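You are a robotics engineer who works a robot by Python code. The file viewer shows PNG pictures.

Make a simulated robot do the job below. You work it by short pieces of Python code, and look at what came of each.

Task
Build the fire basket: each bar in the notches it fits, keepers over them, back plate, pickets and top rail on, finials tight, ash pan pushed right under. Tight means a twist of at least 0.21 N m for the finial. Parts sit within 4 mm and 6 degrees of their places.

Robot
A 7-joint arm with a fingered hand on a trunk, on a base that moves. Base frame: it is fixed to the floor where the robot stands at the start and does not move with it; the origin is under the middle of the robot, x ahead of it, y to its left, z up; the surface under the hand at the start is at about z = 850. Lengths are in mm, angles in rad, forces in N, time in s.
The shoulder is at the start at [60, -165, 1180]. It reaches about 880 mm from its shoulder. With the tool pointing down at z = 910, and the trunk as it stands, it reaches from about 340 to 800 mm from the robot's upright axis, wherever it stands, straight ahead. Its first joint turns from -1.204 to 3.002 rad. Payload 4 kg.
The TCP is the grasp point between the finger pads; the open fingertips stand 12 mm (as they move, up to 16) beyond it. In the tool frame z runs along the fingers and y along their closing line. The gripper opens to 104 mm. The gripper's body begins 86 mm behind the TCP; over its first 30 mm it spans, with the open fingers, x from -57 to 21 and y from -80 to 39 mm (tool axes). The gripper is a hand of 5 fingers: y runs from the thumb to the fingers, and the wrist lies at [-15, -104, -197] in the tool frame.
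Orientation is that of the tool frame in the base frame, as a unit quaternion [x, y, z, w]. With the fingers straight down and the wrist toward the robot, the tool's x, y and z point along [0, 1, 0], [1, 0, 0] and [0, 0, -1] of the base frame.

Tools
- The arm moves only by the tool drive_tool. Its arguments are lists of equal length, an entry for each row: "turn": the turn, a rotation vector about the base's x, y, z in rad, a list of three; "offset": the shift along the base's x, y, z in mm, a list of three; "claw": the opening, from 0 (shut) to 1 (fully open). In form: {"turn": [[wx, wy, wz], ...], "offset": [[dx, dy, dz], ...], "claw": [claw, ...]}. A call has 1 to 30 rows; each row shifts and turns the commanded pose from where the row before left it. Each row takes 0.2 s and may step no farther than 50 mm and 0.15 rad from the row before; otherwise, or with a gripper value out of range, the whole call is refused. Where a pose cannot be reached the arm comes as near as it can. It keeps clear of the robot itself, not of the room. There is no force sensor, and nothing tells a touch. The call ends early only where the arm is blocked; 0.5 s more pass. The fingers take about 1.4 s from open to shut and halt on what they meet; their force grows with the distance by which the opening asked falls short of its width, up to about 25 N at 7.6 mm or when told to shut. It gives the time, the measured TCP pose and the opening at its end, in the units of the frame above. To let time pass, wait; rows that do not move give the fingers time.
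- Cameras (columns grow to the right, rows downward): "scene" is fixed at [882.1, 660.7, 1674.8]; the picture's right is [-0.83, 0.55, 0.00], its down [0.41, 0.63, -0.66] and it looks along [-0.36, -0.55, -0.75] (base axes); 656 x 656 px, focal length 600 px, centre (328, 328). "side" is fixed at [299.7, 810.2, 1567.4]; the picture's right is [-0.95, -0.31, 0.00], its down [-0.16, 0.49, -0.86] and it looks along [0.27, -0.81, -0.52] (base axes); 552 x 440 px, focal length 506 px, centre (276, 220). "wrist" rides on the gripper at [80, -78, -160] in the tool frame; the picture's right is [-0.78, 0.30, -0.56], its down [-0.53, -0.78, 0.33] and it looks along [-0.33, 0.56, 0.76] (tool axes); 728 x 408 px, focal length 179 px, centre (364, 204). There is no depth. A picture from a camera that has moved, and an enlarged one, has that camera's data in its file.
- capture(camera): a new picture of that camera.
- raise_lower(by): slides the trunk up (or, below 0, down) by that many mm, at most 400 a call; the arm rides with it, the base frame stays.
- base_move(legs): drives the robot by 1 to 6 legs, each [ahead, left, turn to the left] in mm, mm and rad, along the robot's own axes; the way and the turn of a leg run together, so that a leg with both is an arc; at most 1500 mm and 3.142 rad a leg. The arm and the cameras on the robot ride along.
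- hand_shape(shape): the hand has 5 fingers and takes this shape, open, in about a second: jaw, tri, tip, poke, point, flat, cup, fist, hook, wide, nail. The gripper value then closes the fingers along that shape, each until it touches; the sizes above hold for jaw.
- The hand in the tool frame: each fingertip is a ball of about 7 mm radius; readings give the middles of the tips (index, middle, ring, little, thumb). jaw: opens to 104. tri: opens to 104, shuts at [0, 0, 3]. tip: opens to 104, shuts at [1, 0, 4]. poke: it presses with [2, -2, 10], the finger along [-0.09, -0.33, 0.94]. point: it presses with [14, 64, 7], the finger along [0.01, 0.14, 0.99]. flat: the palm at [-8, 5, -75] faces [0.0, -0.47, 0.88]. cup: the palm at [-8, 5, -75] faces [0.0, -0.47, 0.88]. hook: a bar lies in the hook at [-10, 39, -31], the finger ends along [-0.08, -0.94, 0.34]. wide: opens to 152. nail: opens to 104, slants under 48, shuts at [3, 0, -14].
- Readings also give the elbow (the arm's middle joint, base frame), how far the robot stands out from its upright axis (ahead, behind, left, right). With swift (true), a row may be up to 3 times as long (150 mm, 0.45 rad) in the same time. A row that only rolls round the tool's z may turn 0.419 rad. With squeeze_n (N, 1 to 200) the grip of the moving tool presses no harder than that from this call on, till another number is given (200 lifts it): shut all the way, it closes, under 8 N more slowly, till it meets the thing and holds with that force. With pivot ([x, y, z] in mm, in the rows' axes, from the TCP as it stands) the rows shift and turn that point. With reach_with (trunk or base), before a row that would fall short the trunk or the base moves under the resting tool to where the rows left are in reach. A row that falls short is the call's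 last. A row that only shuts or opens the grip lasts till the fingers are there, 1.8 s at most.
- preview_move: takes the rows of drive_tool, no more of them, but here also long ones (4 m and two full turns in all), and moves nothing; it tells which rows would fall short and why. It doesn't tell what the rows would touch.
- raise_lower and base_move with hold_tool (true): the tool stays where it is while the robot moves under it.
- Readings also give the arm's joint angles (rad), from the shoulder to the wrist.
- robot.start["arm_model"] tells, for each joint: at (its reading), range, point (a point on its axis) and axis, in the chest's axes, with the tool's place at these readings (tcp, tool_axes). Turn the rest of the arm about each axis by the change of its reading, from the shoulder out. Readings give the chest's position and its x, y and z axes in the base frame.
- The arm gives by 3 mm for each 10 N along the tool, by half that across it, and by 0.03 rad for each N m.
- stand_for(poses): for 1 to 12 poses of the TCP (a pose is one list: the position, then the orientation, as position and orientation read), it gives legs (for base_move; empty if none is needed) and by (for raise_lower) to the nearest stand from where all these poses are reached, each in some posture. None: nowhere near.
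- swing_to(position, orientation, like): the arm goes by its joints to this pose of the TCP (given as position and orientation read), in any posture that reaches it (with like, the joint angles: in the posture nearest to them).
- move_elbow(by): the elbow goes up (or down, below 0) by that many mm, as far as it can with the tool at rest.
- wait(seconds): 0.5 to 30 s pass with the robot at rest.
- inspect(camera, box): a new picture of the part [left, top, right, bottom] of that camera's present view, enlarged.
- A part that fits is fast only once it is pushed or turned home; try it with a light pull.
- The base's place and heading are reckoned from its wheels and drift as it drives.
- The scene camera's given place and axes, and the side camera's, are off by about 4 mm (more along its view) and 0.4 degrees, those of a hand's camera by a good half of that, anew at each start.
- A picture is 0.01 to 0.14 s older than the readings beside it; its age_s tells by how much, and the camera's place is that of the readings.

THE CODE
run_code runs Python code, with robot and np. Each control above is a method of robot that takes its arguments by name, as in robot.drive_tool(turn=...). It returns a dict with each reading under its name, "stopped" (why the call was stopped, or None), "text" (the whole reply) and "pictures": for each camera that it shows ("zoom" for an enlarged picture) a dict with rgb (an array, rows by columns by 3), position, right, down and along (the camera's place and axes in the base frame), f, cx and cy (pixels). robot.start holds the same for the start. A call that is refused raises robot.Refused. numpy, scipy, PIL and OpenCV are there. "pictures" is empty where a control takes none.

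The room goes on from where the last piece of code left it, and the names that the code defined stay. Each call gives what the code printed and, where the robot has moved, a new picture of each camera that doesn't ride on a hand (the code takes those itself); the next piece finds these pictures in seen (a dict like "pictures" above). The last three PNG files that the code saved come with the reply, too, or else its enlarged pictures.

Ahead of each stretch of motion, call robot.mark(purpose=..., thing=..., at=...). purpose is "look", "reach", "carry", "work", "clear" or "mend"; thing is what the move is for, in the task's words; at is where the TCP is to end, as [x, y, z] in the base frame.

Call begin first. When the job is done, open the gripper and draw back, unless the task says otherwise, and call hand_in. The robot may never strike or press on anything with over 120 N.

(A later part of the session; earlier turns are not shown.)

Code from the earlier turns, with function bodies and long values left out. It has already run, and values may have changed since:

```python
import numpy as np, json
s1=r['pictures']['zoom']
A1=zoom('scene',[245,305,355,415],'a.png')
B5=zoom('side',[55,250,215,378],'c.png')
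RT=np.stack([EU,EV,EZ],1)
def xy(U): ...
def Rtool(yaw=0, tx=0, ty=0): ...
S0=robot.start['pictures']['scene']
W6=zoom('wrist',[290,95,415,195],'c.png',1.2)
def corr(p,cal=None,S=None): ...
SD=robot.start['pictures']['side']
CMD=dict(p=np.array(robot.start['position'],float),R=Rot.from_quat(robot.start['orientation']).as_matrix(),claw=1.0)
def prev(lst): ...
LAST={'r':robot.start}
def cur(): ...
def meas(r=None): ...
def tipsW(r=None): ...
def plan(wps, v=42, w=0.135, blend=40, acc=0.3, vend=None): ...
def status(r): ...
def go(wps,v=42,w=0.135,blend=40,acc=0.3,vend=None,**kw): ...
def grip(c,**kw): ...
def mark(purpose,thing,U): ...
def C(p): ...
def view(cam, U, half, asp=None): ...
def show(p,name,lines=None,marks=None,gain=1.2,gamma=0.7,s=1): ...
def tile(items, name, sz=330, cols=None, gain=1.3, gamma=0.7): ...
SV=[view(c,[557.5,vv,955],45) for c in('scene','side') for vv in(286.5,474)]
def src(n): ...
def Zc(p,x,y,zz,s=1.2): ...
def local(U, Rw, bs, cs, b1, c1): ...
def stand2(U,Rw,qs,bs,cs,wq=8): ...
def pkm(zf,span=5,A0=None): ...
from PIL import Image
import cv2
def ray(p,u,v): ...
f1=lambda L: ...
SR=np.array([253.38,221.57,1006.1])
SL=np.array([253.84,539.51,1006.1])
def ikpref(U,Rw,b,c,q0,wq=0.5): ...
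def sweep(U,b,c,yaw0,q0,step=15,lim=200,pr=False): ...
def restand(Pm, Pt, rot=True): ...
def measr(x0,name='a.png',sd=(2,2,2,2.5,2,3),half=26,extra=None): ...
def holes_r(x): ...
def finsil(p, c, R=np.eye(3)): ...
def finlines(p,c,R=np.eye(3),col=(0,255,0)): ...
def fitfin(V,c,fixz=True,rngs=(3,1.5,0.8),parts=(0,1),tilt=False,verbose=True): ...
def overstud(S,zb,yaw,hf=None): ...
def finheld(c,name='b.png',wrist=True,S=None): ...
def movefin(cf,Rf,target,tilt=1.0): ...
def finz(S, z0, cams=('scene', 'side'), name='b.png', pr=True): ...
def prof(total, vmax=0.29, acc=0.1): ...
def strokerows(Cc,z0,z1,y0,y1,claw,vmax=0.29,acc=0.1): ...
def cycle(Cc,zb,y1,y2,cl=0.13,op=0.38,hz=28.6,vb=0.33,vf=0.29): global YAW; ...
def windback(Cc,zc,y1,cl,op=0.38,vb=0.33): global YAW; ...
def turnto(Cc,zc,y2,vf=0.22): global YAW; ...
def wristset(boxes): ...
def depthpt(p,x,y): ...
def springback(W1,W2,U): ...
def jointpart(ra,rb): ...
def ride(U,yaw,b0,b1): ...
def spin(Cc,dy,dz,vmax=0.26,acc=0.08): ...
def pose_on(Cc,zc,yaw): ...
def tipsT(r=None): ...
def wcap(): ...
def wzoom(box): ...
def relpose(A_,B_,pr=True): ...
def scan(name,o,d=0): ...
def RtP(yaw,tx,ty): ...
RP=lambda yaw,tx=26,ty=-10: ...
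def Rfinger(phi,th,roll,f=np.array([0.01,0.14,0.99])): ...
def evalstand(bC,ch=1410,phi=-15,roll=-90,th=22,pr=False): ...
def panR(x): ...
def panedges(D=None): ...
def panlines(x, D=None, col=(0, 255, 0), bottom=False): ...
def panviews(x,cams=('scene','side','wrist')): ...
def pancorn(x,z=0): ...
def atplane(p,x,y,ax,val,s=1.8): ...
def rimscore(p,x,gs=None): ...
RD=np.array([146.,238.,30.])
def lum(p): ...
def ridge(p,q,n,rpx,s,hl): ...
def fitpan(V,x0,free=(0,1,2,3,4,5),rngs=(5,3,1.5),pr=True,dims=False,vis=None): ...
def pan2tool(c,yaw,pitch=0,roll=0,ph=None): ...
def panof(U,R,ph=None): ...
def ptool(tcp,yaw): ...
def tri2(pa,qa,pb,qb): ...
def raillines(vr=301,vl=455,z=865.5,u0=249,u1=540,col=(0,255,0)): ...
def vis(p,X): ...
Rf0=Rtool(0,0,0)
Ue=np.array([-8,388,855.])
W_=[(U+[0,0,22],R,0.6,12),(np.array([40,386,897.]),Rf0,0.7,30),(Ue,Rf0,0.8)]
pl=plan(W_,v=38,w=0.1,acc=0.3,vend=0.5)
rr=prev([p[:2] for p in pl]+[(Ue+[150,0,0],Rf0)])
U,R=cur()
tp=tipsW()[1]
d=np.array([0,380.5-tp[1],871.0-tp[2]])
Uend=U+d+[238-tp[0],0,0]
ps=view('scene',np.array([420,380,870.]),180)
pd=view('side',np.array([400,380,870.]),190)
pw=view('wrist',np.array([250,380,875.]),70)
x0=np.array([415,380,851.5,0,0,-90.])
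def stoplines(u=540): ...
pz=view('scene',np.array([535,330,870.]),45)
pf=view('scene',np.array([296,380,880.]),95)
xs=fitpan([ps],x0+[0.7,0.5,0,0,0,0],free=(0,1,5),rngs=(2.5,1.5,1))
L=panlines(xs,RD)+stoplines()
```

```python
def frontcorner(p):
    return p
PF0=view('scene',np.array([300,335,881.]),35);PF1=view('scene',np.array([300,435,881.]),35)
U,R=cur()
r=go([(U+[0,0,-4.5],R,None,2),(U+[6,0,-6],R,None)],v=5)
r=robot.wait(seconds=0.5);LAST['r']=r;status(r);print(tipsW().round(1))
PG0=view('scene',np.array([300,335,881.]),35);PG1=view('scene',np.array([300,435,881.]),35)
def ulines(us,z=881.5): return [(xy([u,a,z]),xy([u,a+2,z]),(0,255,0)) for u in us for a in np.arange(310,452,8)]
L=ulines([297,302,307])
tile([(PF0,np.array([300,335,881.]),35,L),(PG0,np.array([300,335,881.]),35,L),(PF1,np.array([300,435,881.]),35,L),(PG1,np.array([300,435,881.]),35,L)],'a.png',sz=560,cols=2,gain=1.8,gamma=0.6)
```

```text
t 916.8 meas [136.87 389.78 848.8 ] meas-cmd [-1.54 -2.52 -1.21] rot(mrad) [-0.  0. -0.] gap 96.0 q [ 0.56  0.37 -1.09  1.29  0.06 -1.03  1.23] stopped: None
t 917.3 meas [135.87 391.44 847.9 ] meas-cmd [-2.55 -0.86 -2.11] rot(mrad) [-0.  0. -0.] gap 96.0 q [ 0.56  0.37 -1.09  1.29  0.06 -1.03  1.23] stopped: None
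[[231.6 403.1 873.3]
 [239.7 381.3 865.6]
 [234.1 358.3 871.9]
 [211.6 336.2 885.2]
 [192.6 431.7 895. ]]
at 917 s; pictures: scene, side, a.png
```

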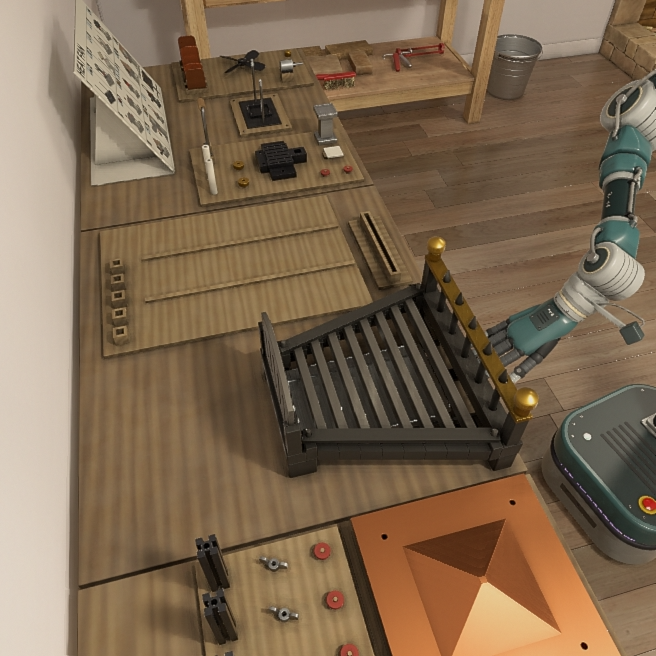

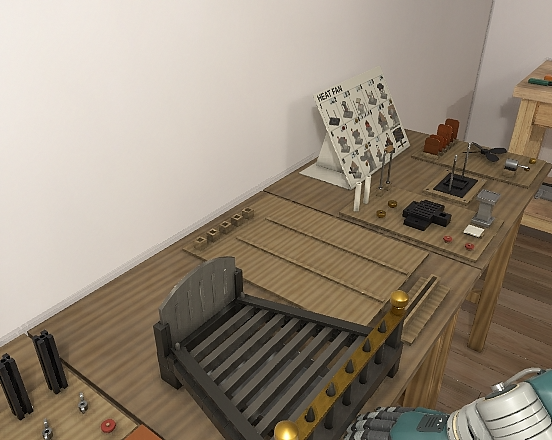

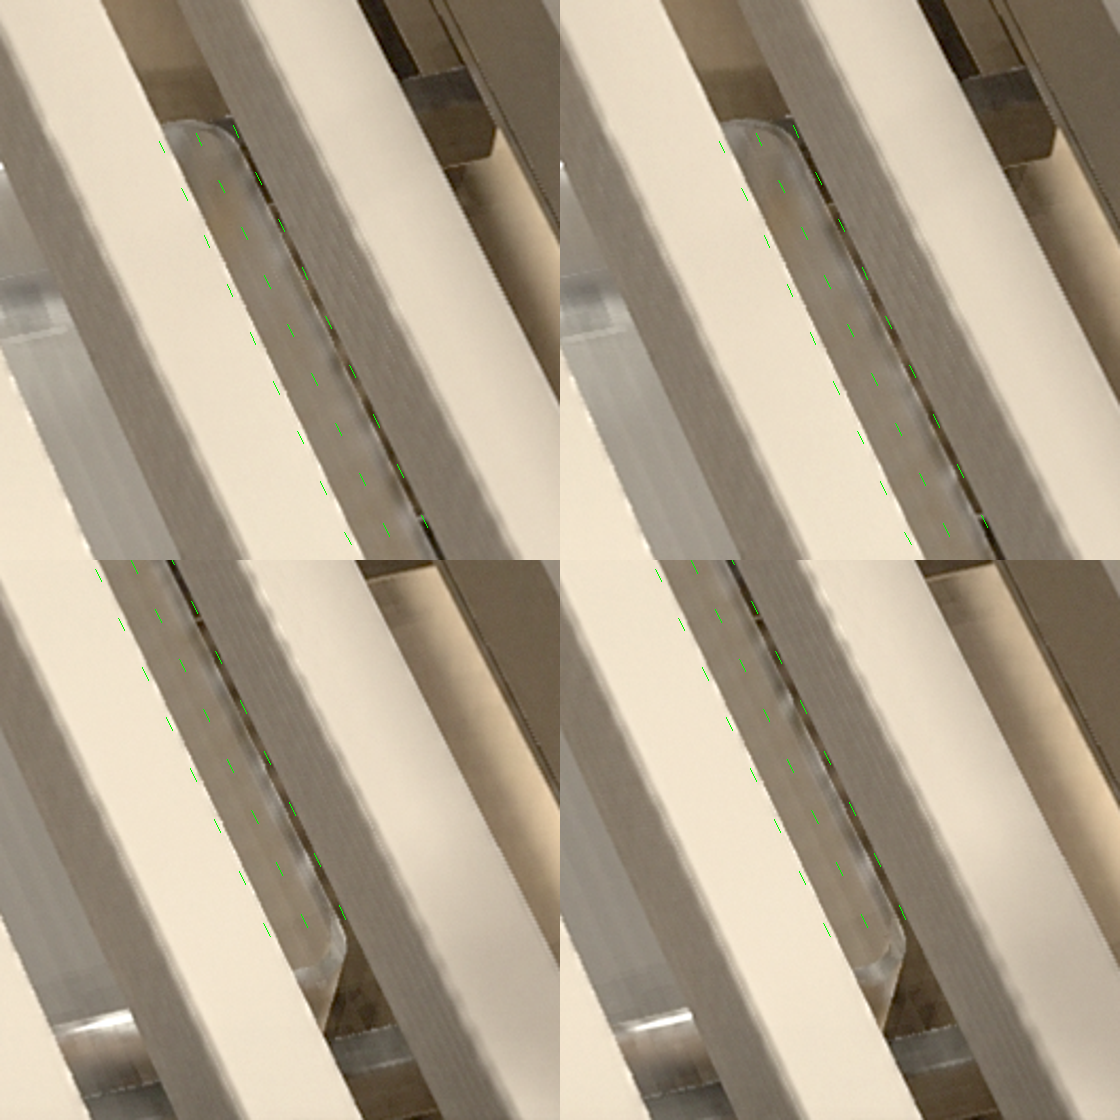

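```python
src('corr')
I0=[np.eye(3),np.zeros(3)]
def cal0(p,name=None):
    q=dict(p.get('raw',p));q['raw']=dict(q);return corr(q,None,I0)
W6c,B5c,s2c=cal0(W6),cal0(B5),cal0(s1)
def sl2():
    L=[]
    for u,col in((538.3,(0,255,0)),):
        for z in(851.5,865.5): L+=[(xy([u,a,z]),xy([u,a+4,z]),col) for a in np.arange(302,458,10)]
    for v in(302,458):
        L+=[(xy([a,v,851.5]),xy([a+4,v,851.5]),(255,0,255)) for a in np.arange(440,540,10)]
    return L
tile([(W6c,np.array([538,400,860.]),70,sl2()),(B5c,np.array([538,400,860.]),60,sl2()),(s2c,np.array([538,370,860.]),80,sl2())],'a.png',sz=600,cols=2,gain=1.9,gamma=0.6)
```

```text
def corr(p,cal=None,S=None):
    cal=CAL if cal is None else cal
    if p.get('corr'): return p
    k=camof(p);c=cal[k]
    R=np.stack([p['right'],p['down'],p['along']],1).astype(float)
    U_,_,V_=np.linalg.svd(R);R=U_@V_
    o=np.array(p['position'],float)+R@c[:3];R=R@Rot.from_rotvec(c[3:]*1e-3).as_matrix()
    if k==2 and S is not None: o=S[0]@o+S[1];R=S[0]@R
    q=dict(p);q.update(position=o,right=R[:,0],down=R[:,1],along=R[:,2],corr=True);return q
at 917 s; pictures: a.png
```

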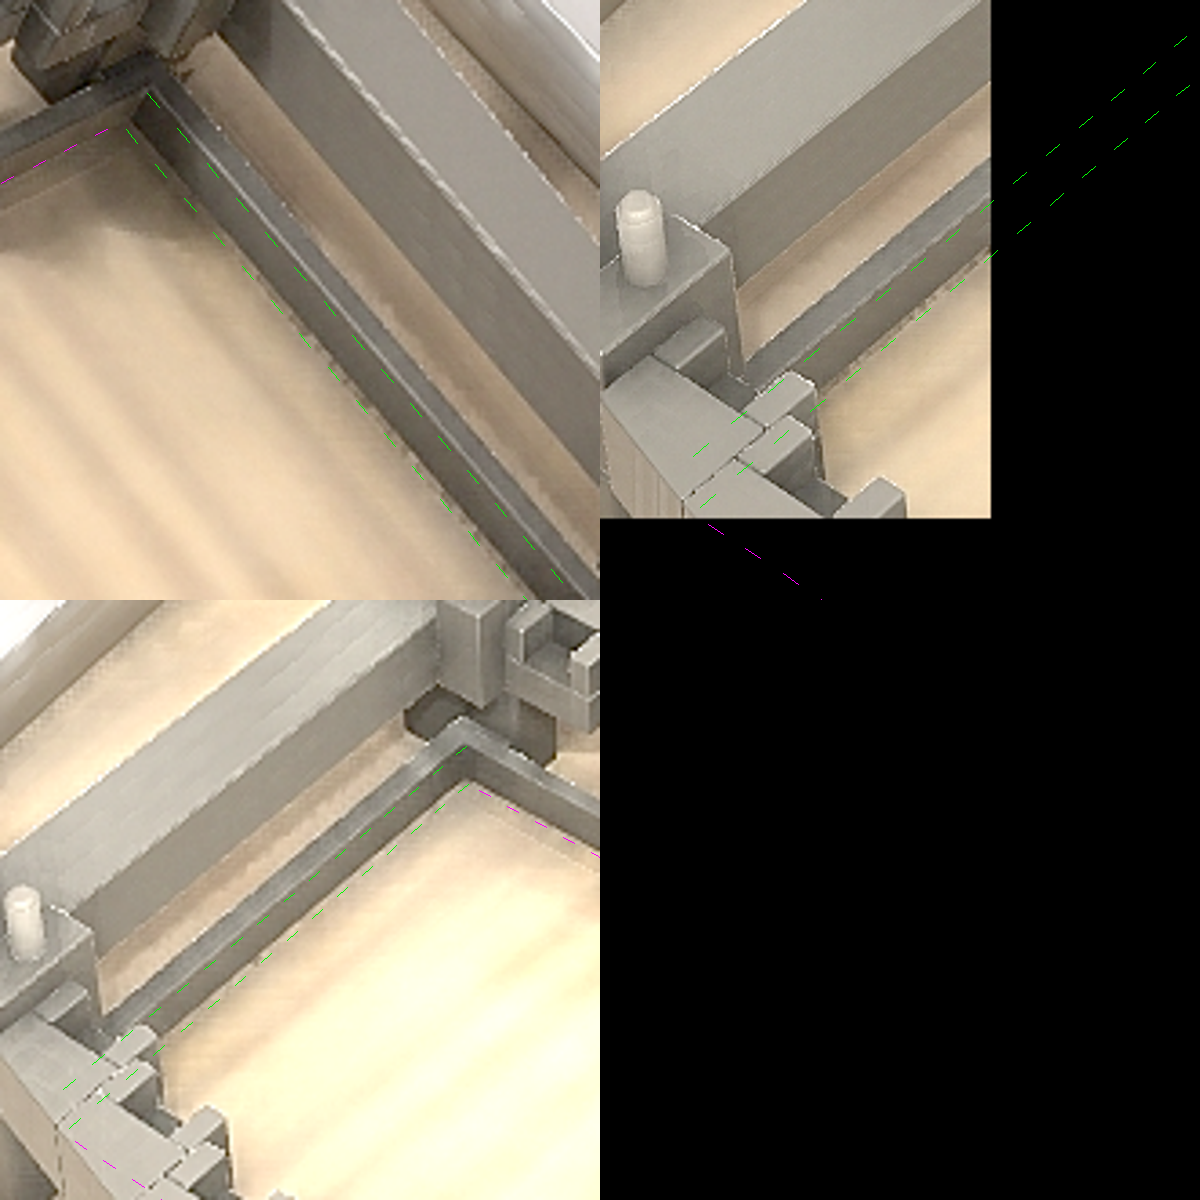

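```python
U,R=cur();Ue=U+[-135,0,75]
mark('clear','ash pan',Ue)
r=go([(U+[-45,0,2],R,None,22),(Ue,R,None)],v=36,acc=0.3)
print(tipsW().round(1))
ps=view('scene',np.array([405,380,930.]),215);pd=view('side',np.array([405,380,940.]),250);pw=view('wrist',np.array([300,380,920.]),230)
show(ps,'a.png',s=1.9,gain=1.5,gamma=0.65);show(pd,'b.png',s=2.3,gain=1.5,gamma=0.65);show(pw,'c.png',s=1.9,gain=1.3,gamma=0.65)
```

```text
t 919.5 meas [  3.6  393.48 923.3 ] meas-cmd [ 0.18  1.17 -1.71] rot(mrad) [ 2. -4.  2.] gap 96.0 q [ 0.4   0.52 -1.13  1.9  -0.05 -1.44  1.35] stopped: None
[[ 99.6 404.2 949. ]
 [109.4 382.5 943.6]
 [101.8 360.5 947.6]
 [ 79.2 338.3 960.8]
 [ 60.  433.8 970.7]]
at 920 s; pictures: scene, side, a.png, b.png, c.png
```

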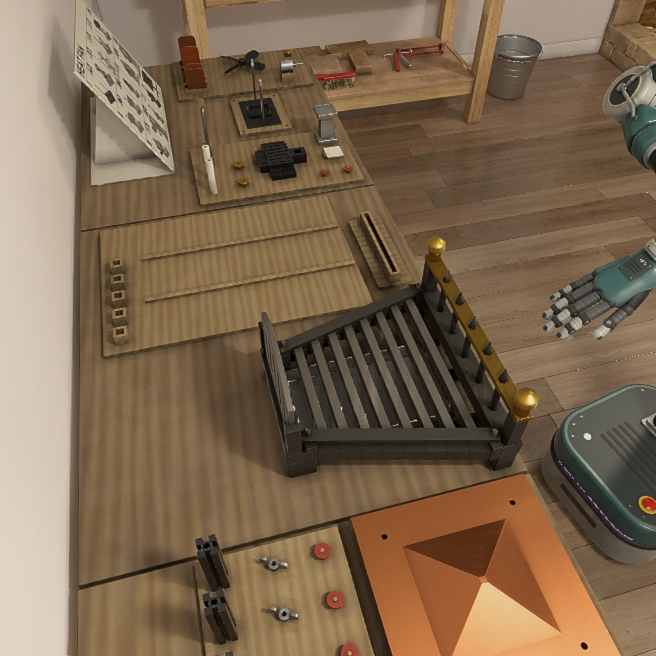

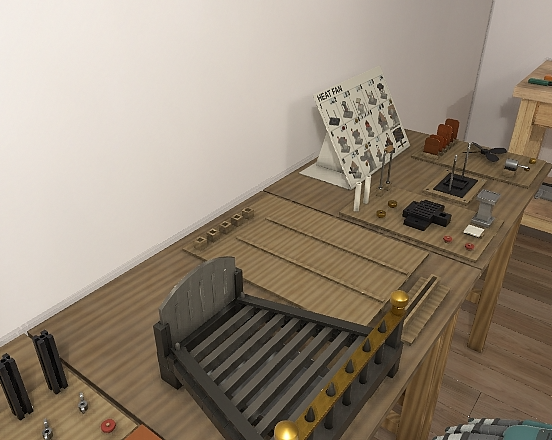

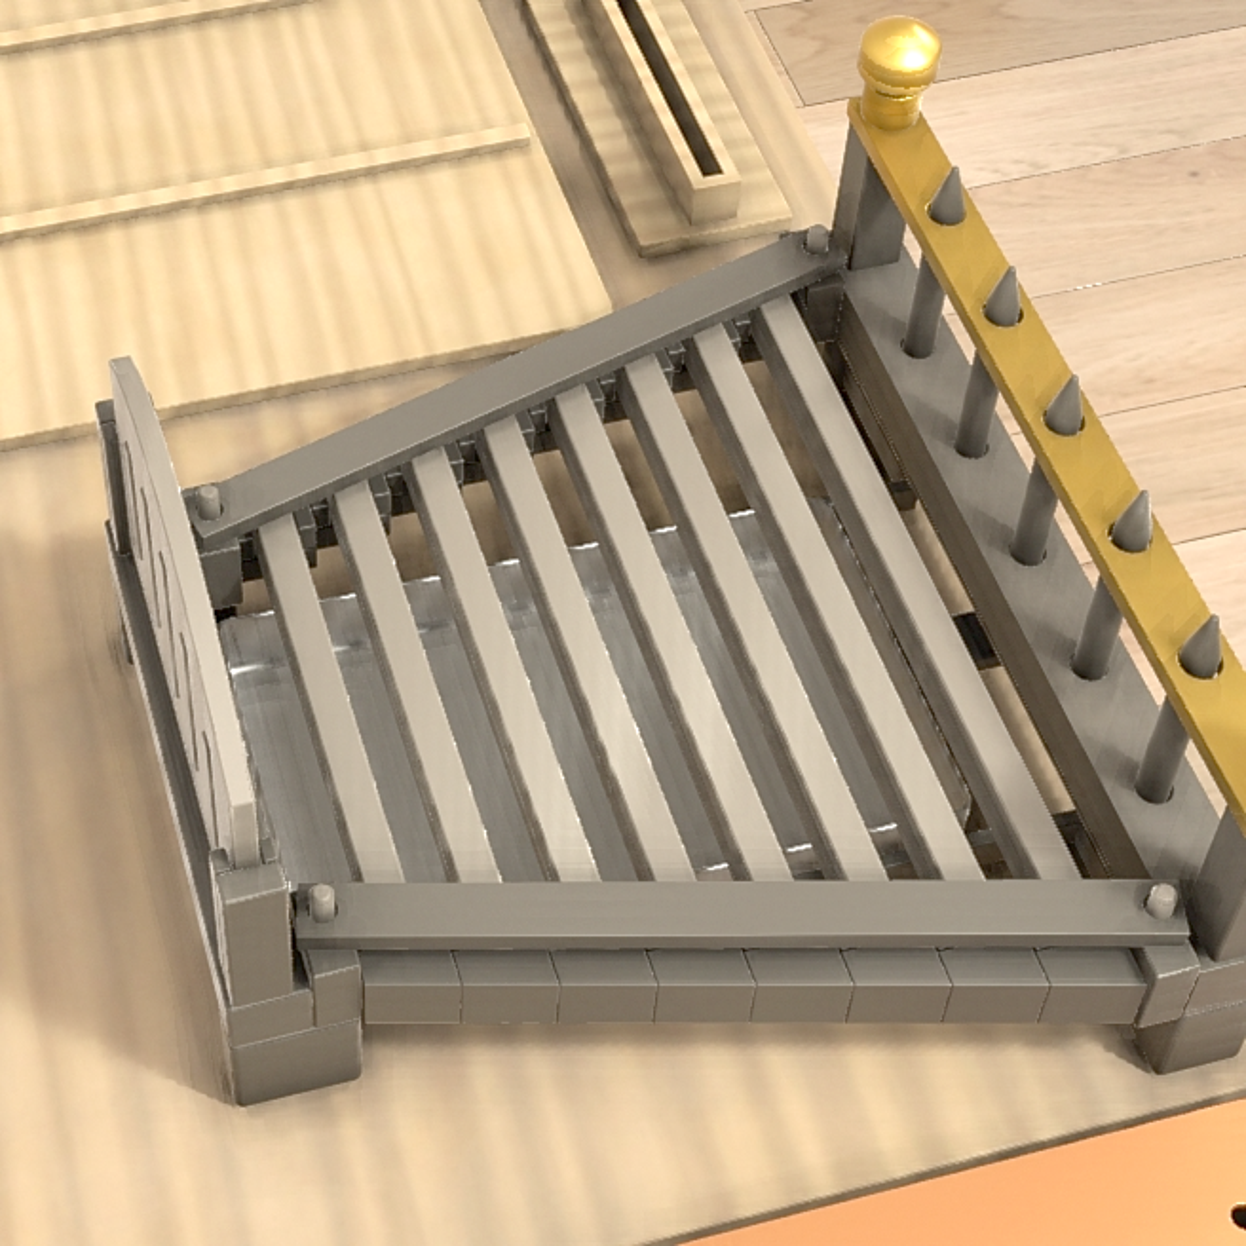

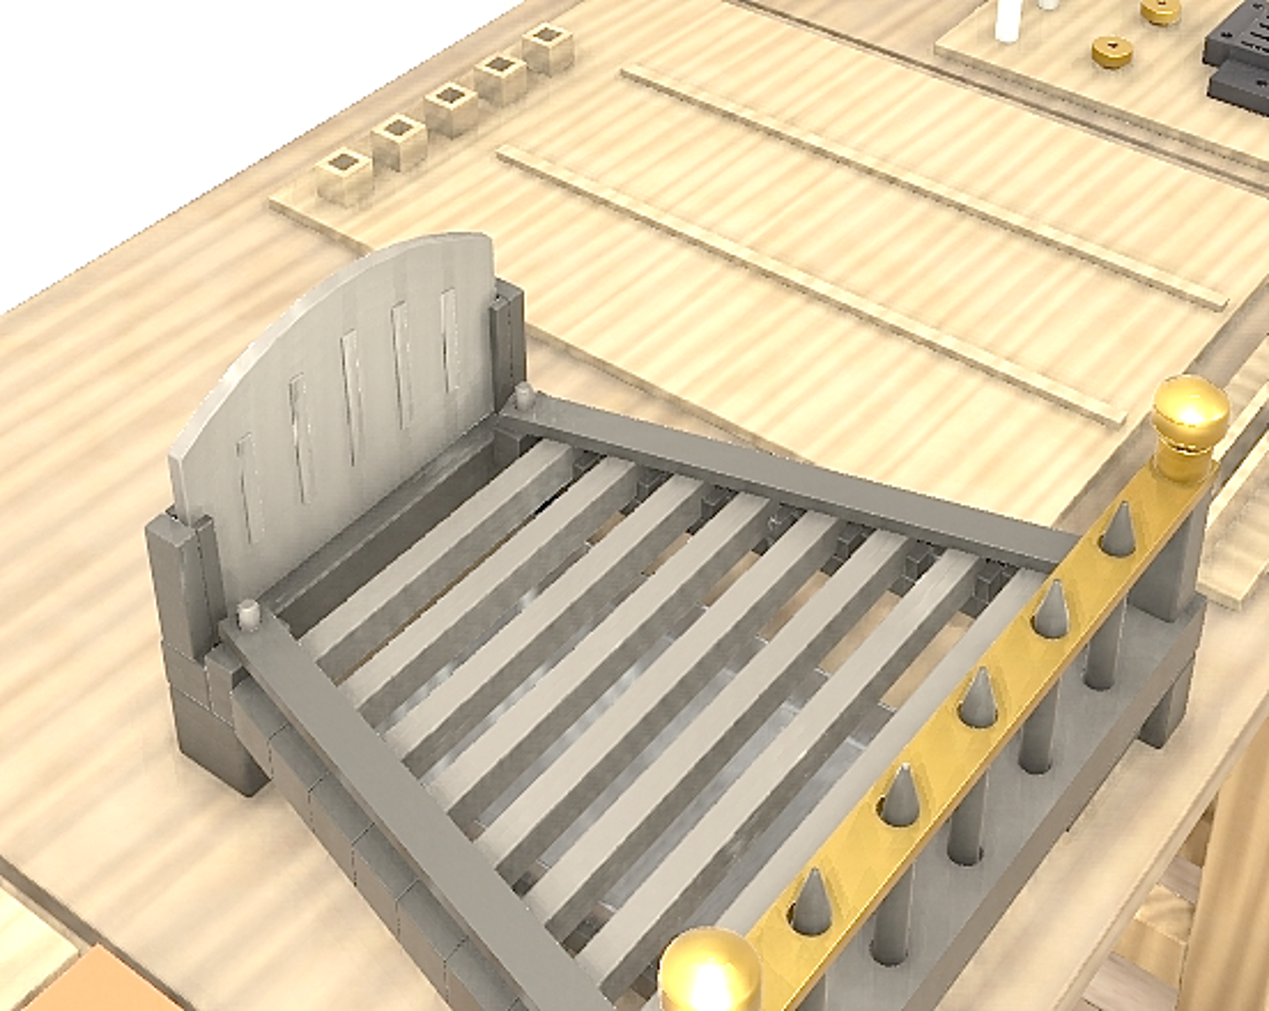

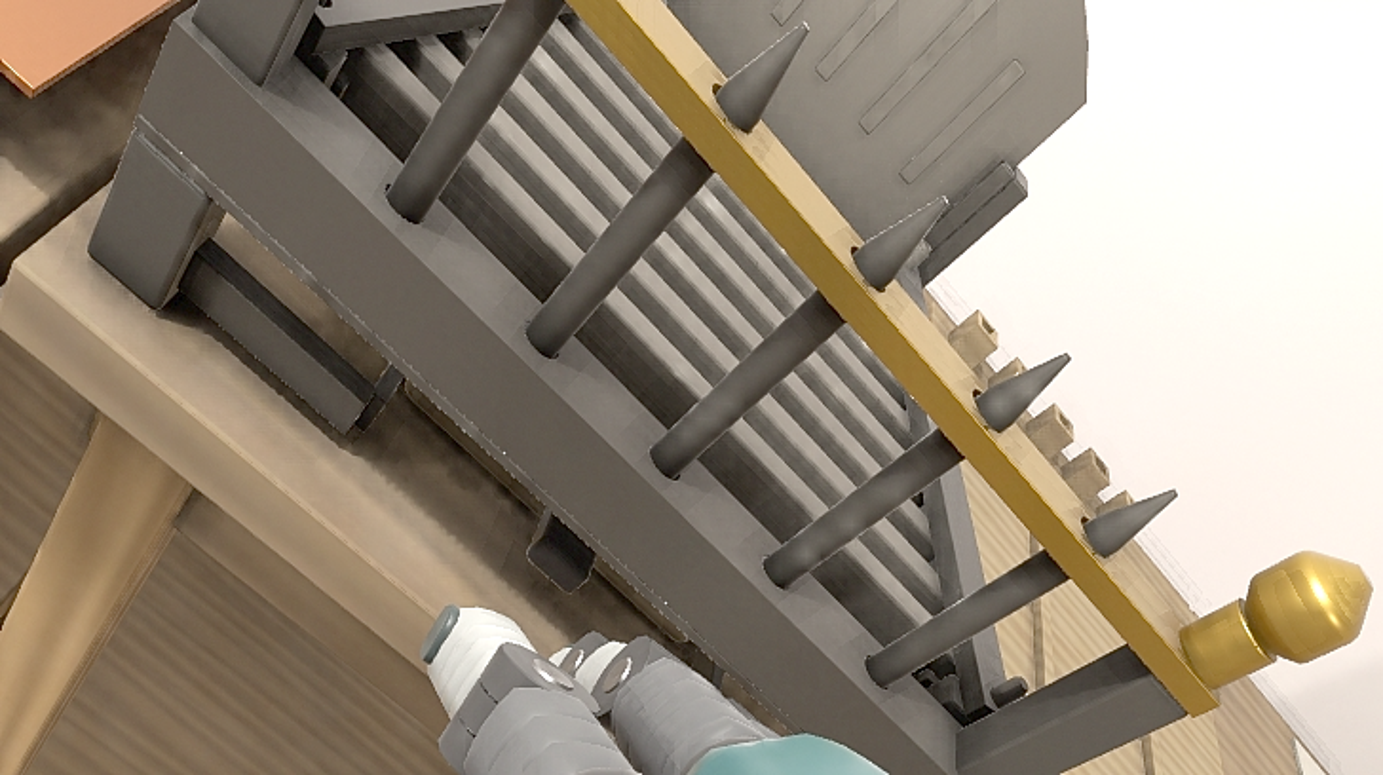

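```python
PH0=view('scene',np.array([300,335,881.]),35);PH1=view('scene',np.array([300,435,881.]),35);pz=view('scene',np.array([535,330,870.]),45)
xs=np.array([418.3,381.3,851.5,0,0,-90.1])
tile([(PH0,np.array([300,335,881.]),35,ulines([297,302])),(PH1,np.array([300,435,881.]),35,ulines([297,302])),(pz,np.array([535,330,870.]),45,panlines(xs,RD))],'a.png',sz=450,cols=3,gain=1.8,gamma=0.6)
finz(SR,991.8,name='/tmp/x.bmp');finz(SL,991.8,name='/tmp/x.bmp')
n1=robot.capture(camera='scene')['pictures']['scene']['rgb'];n2=robot.capture(camera='side')['pictures']['side']['rgb']
def dif(a,b):
    a=cv2.GaussianBlur(a.astype(np.float32),(0,0),1.2);b=cv2.GaussianBlur(b.astype(np.float32),(0,0),1.2);b=b*np.median(a/(b+1))
    return np.clip(np.abs(a-b).max(2)*4,0,255).astype(np.uint8)
Image.fromarray(np.hstack([S0['rgb'],np.dstack([dif(S0['rgb'],n1)]*3)])).save('b.png')
Image.fromarray(np.hstack([SD['rgb'],np.dstack([dif(SD['rgb'],n2)]*3)])).save('c.png')
```

```text
finial base z [991.84 991.84]
finial base z [992.38 992.18]
at 920 s; pictures: a.png, b.png, c.png
```

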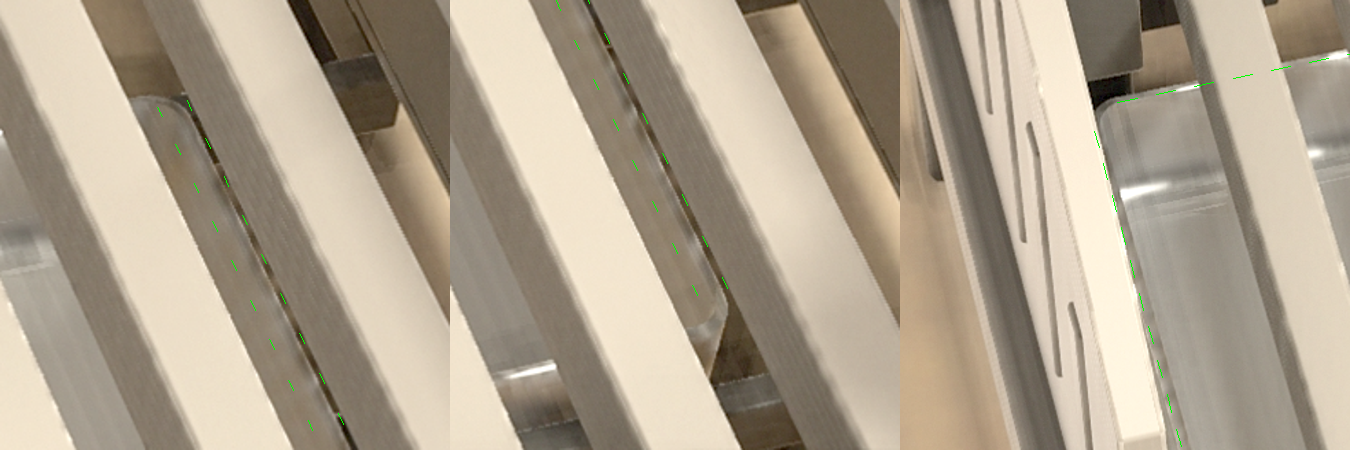

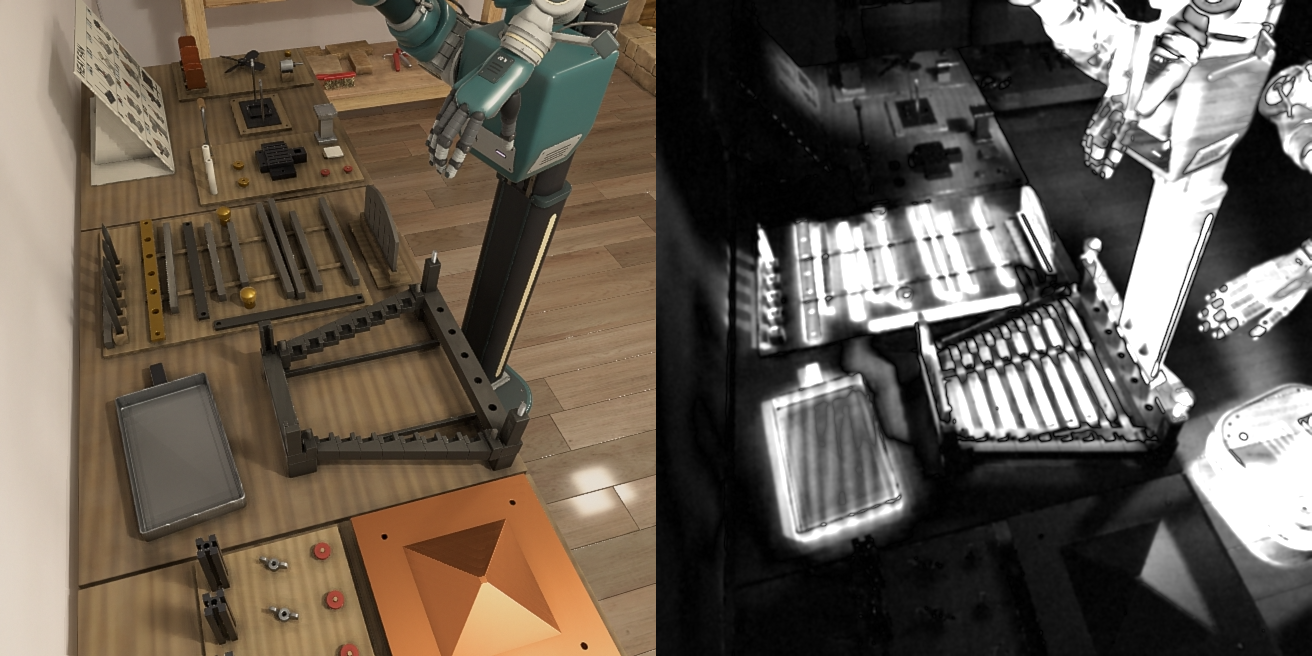

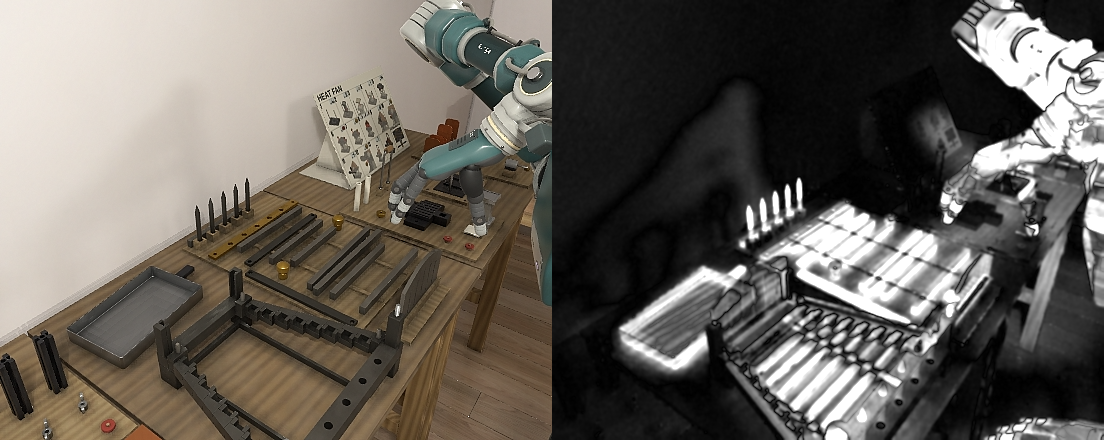

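Request:
hand_in()

```text
Handed in.
```

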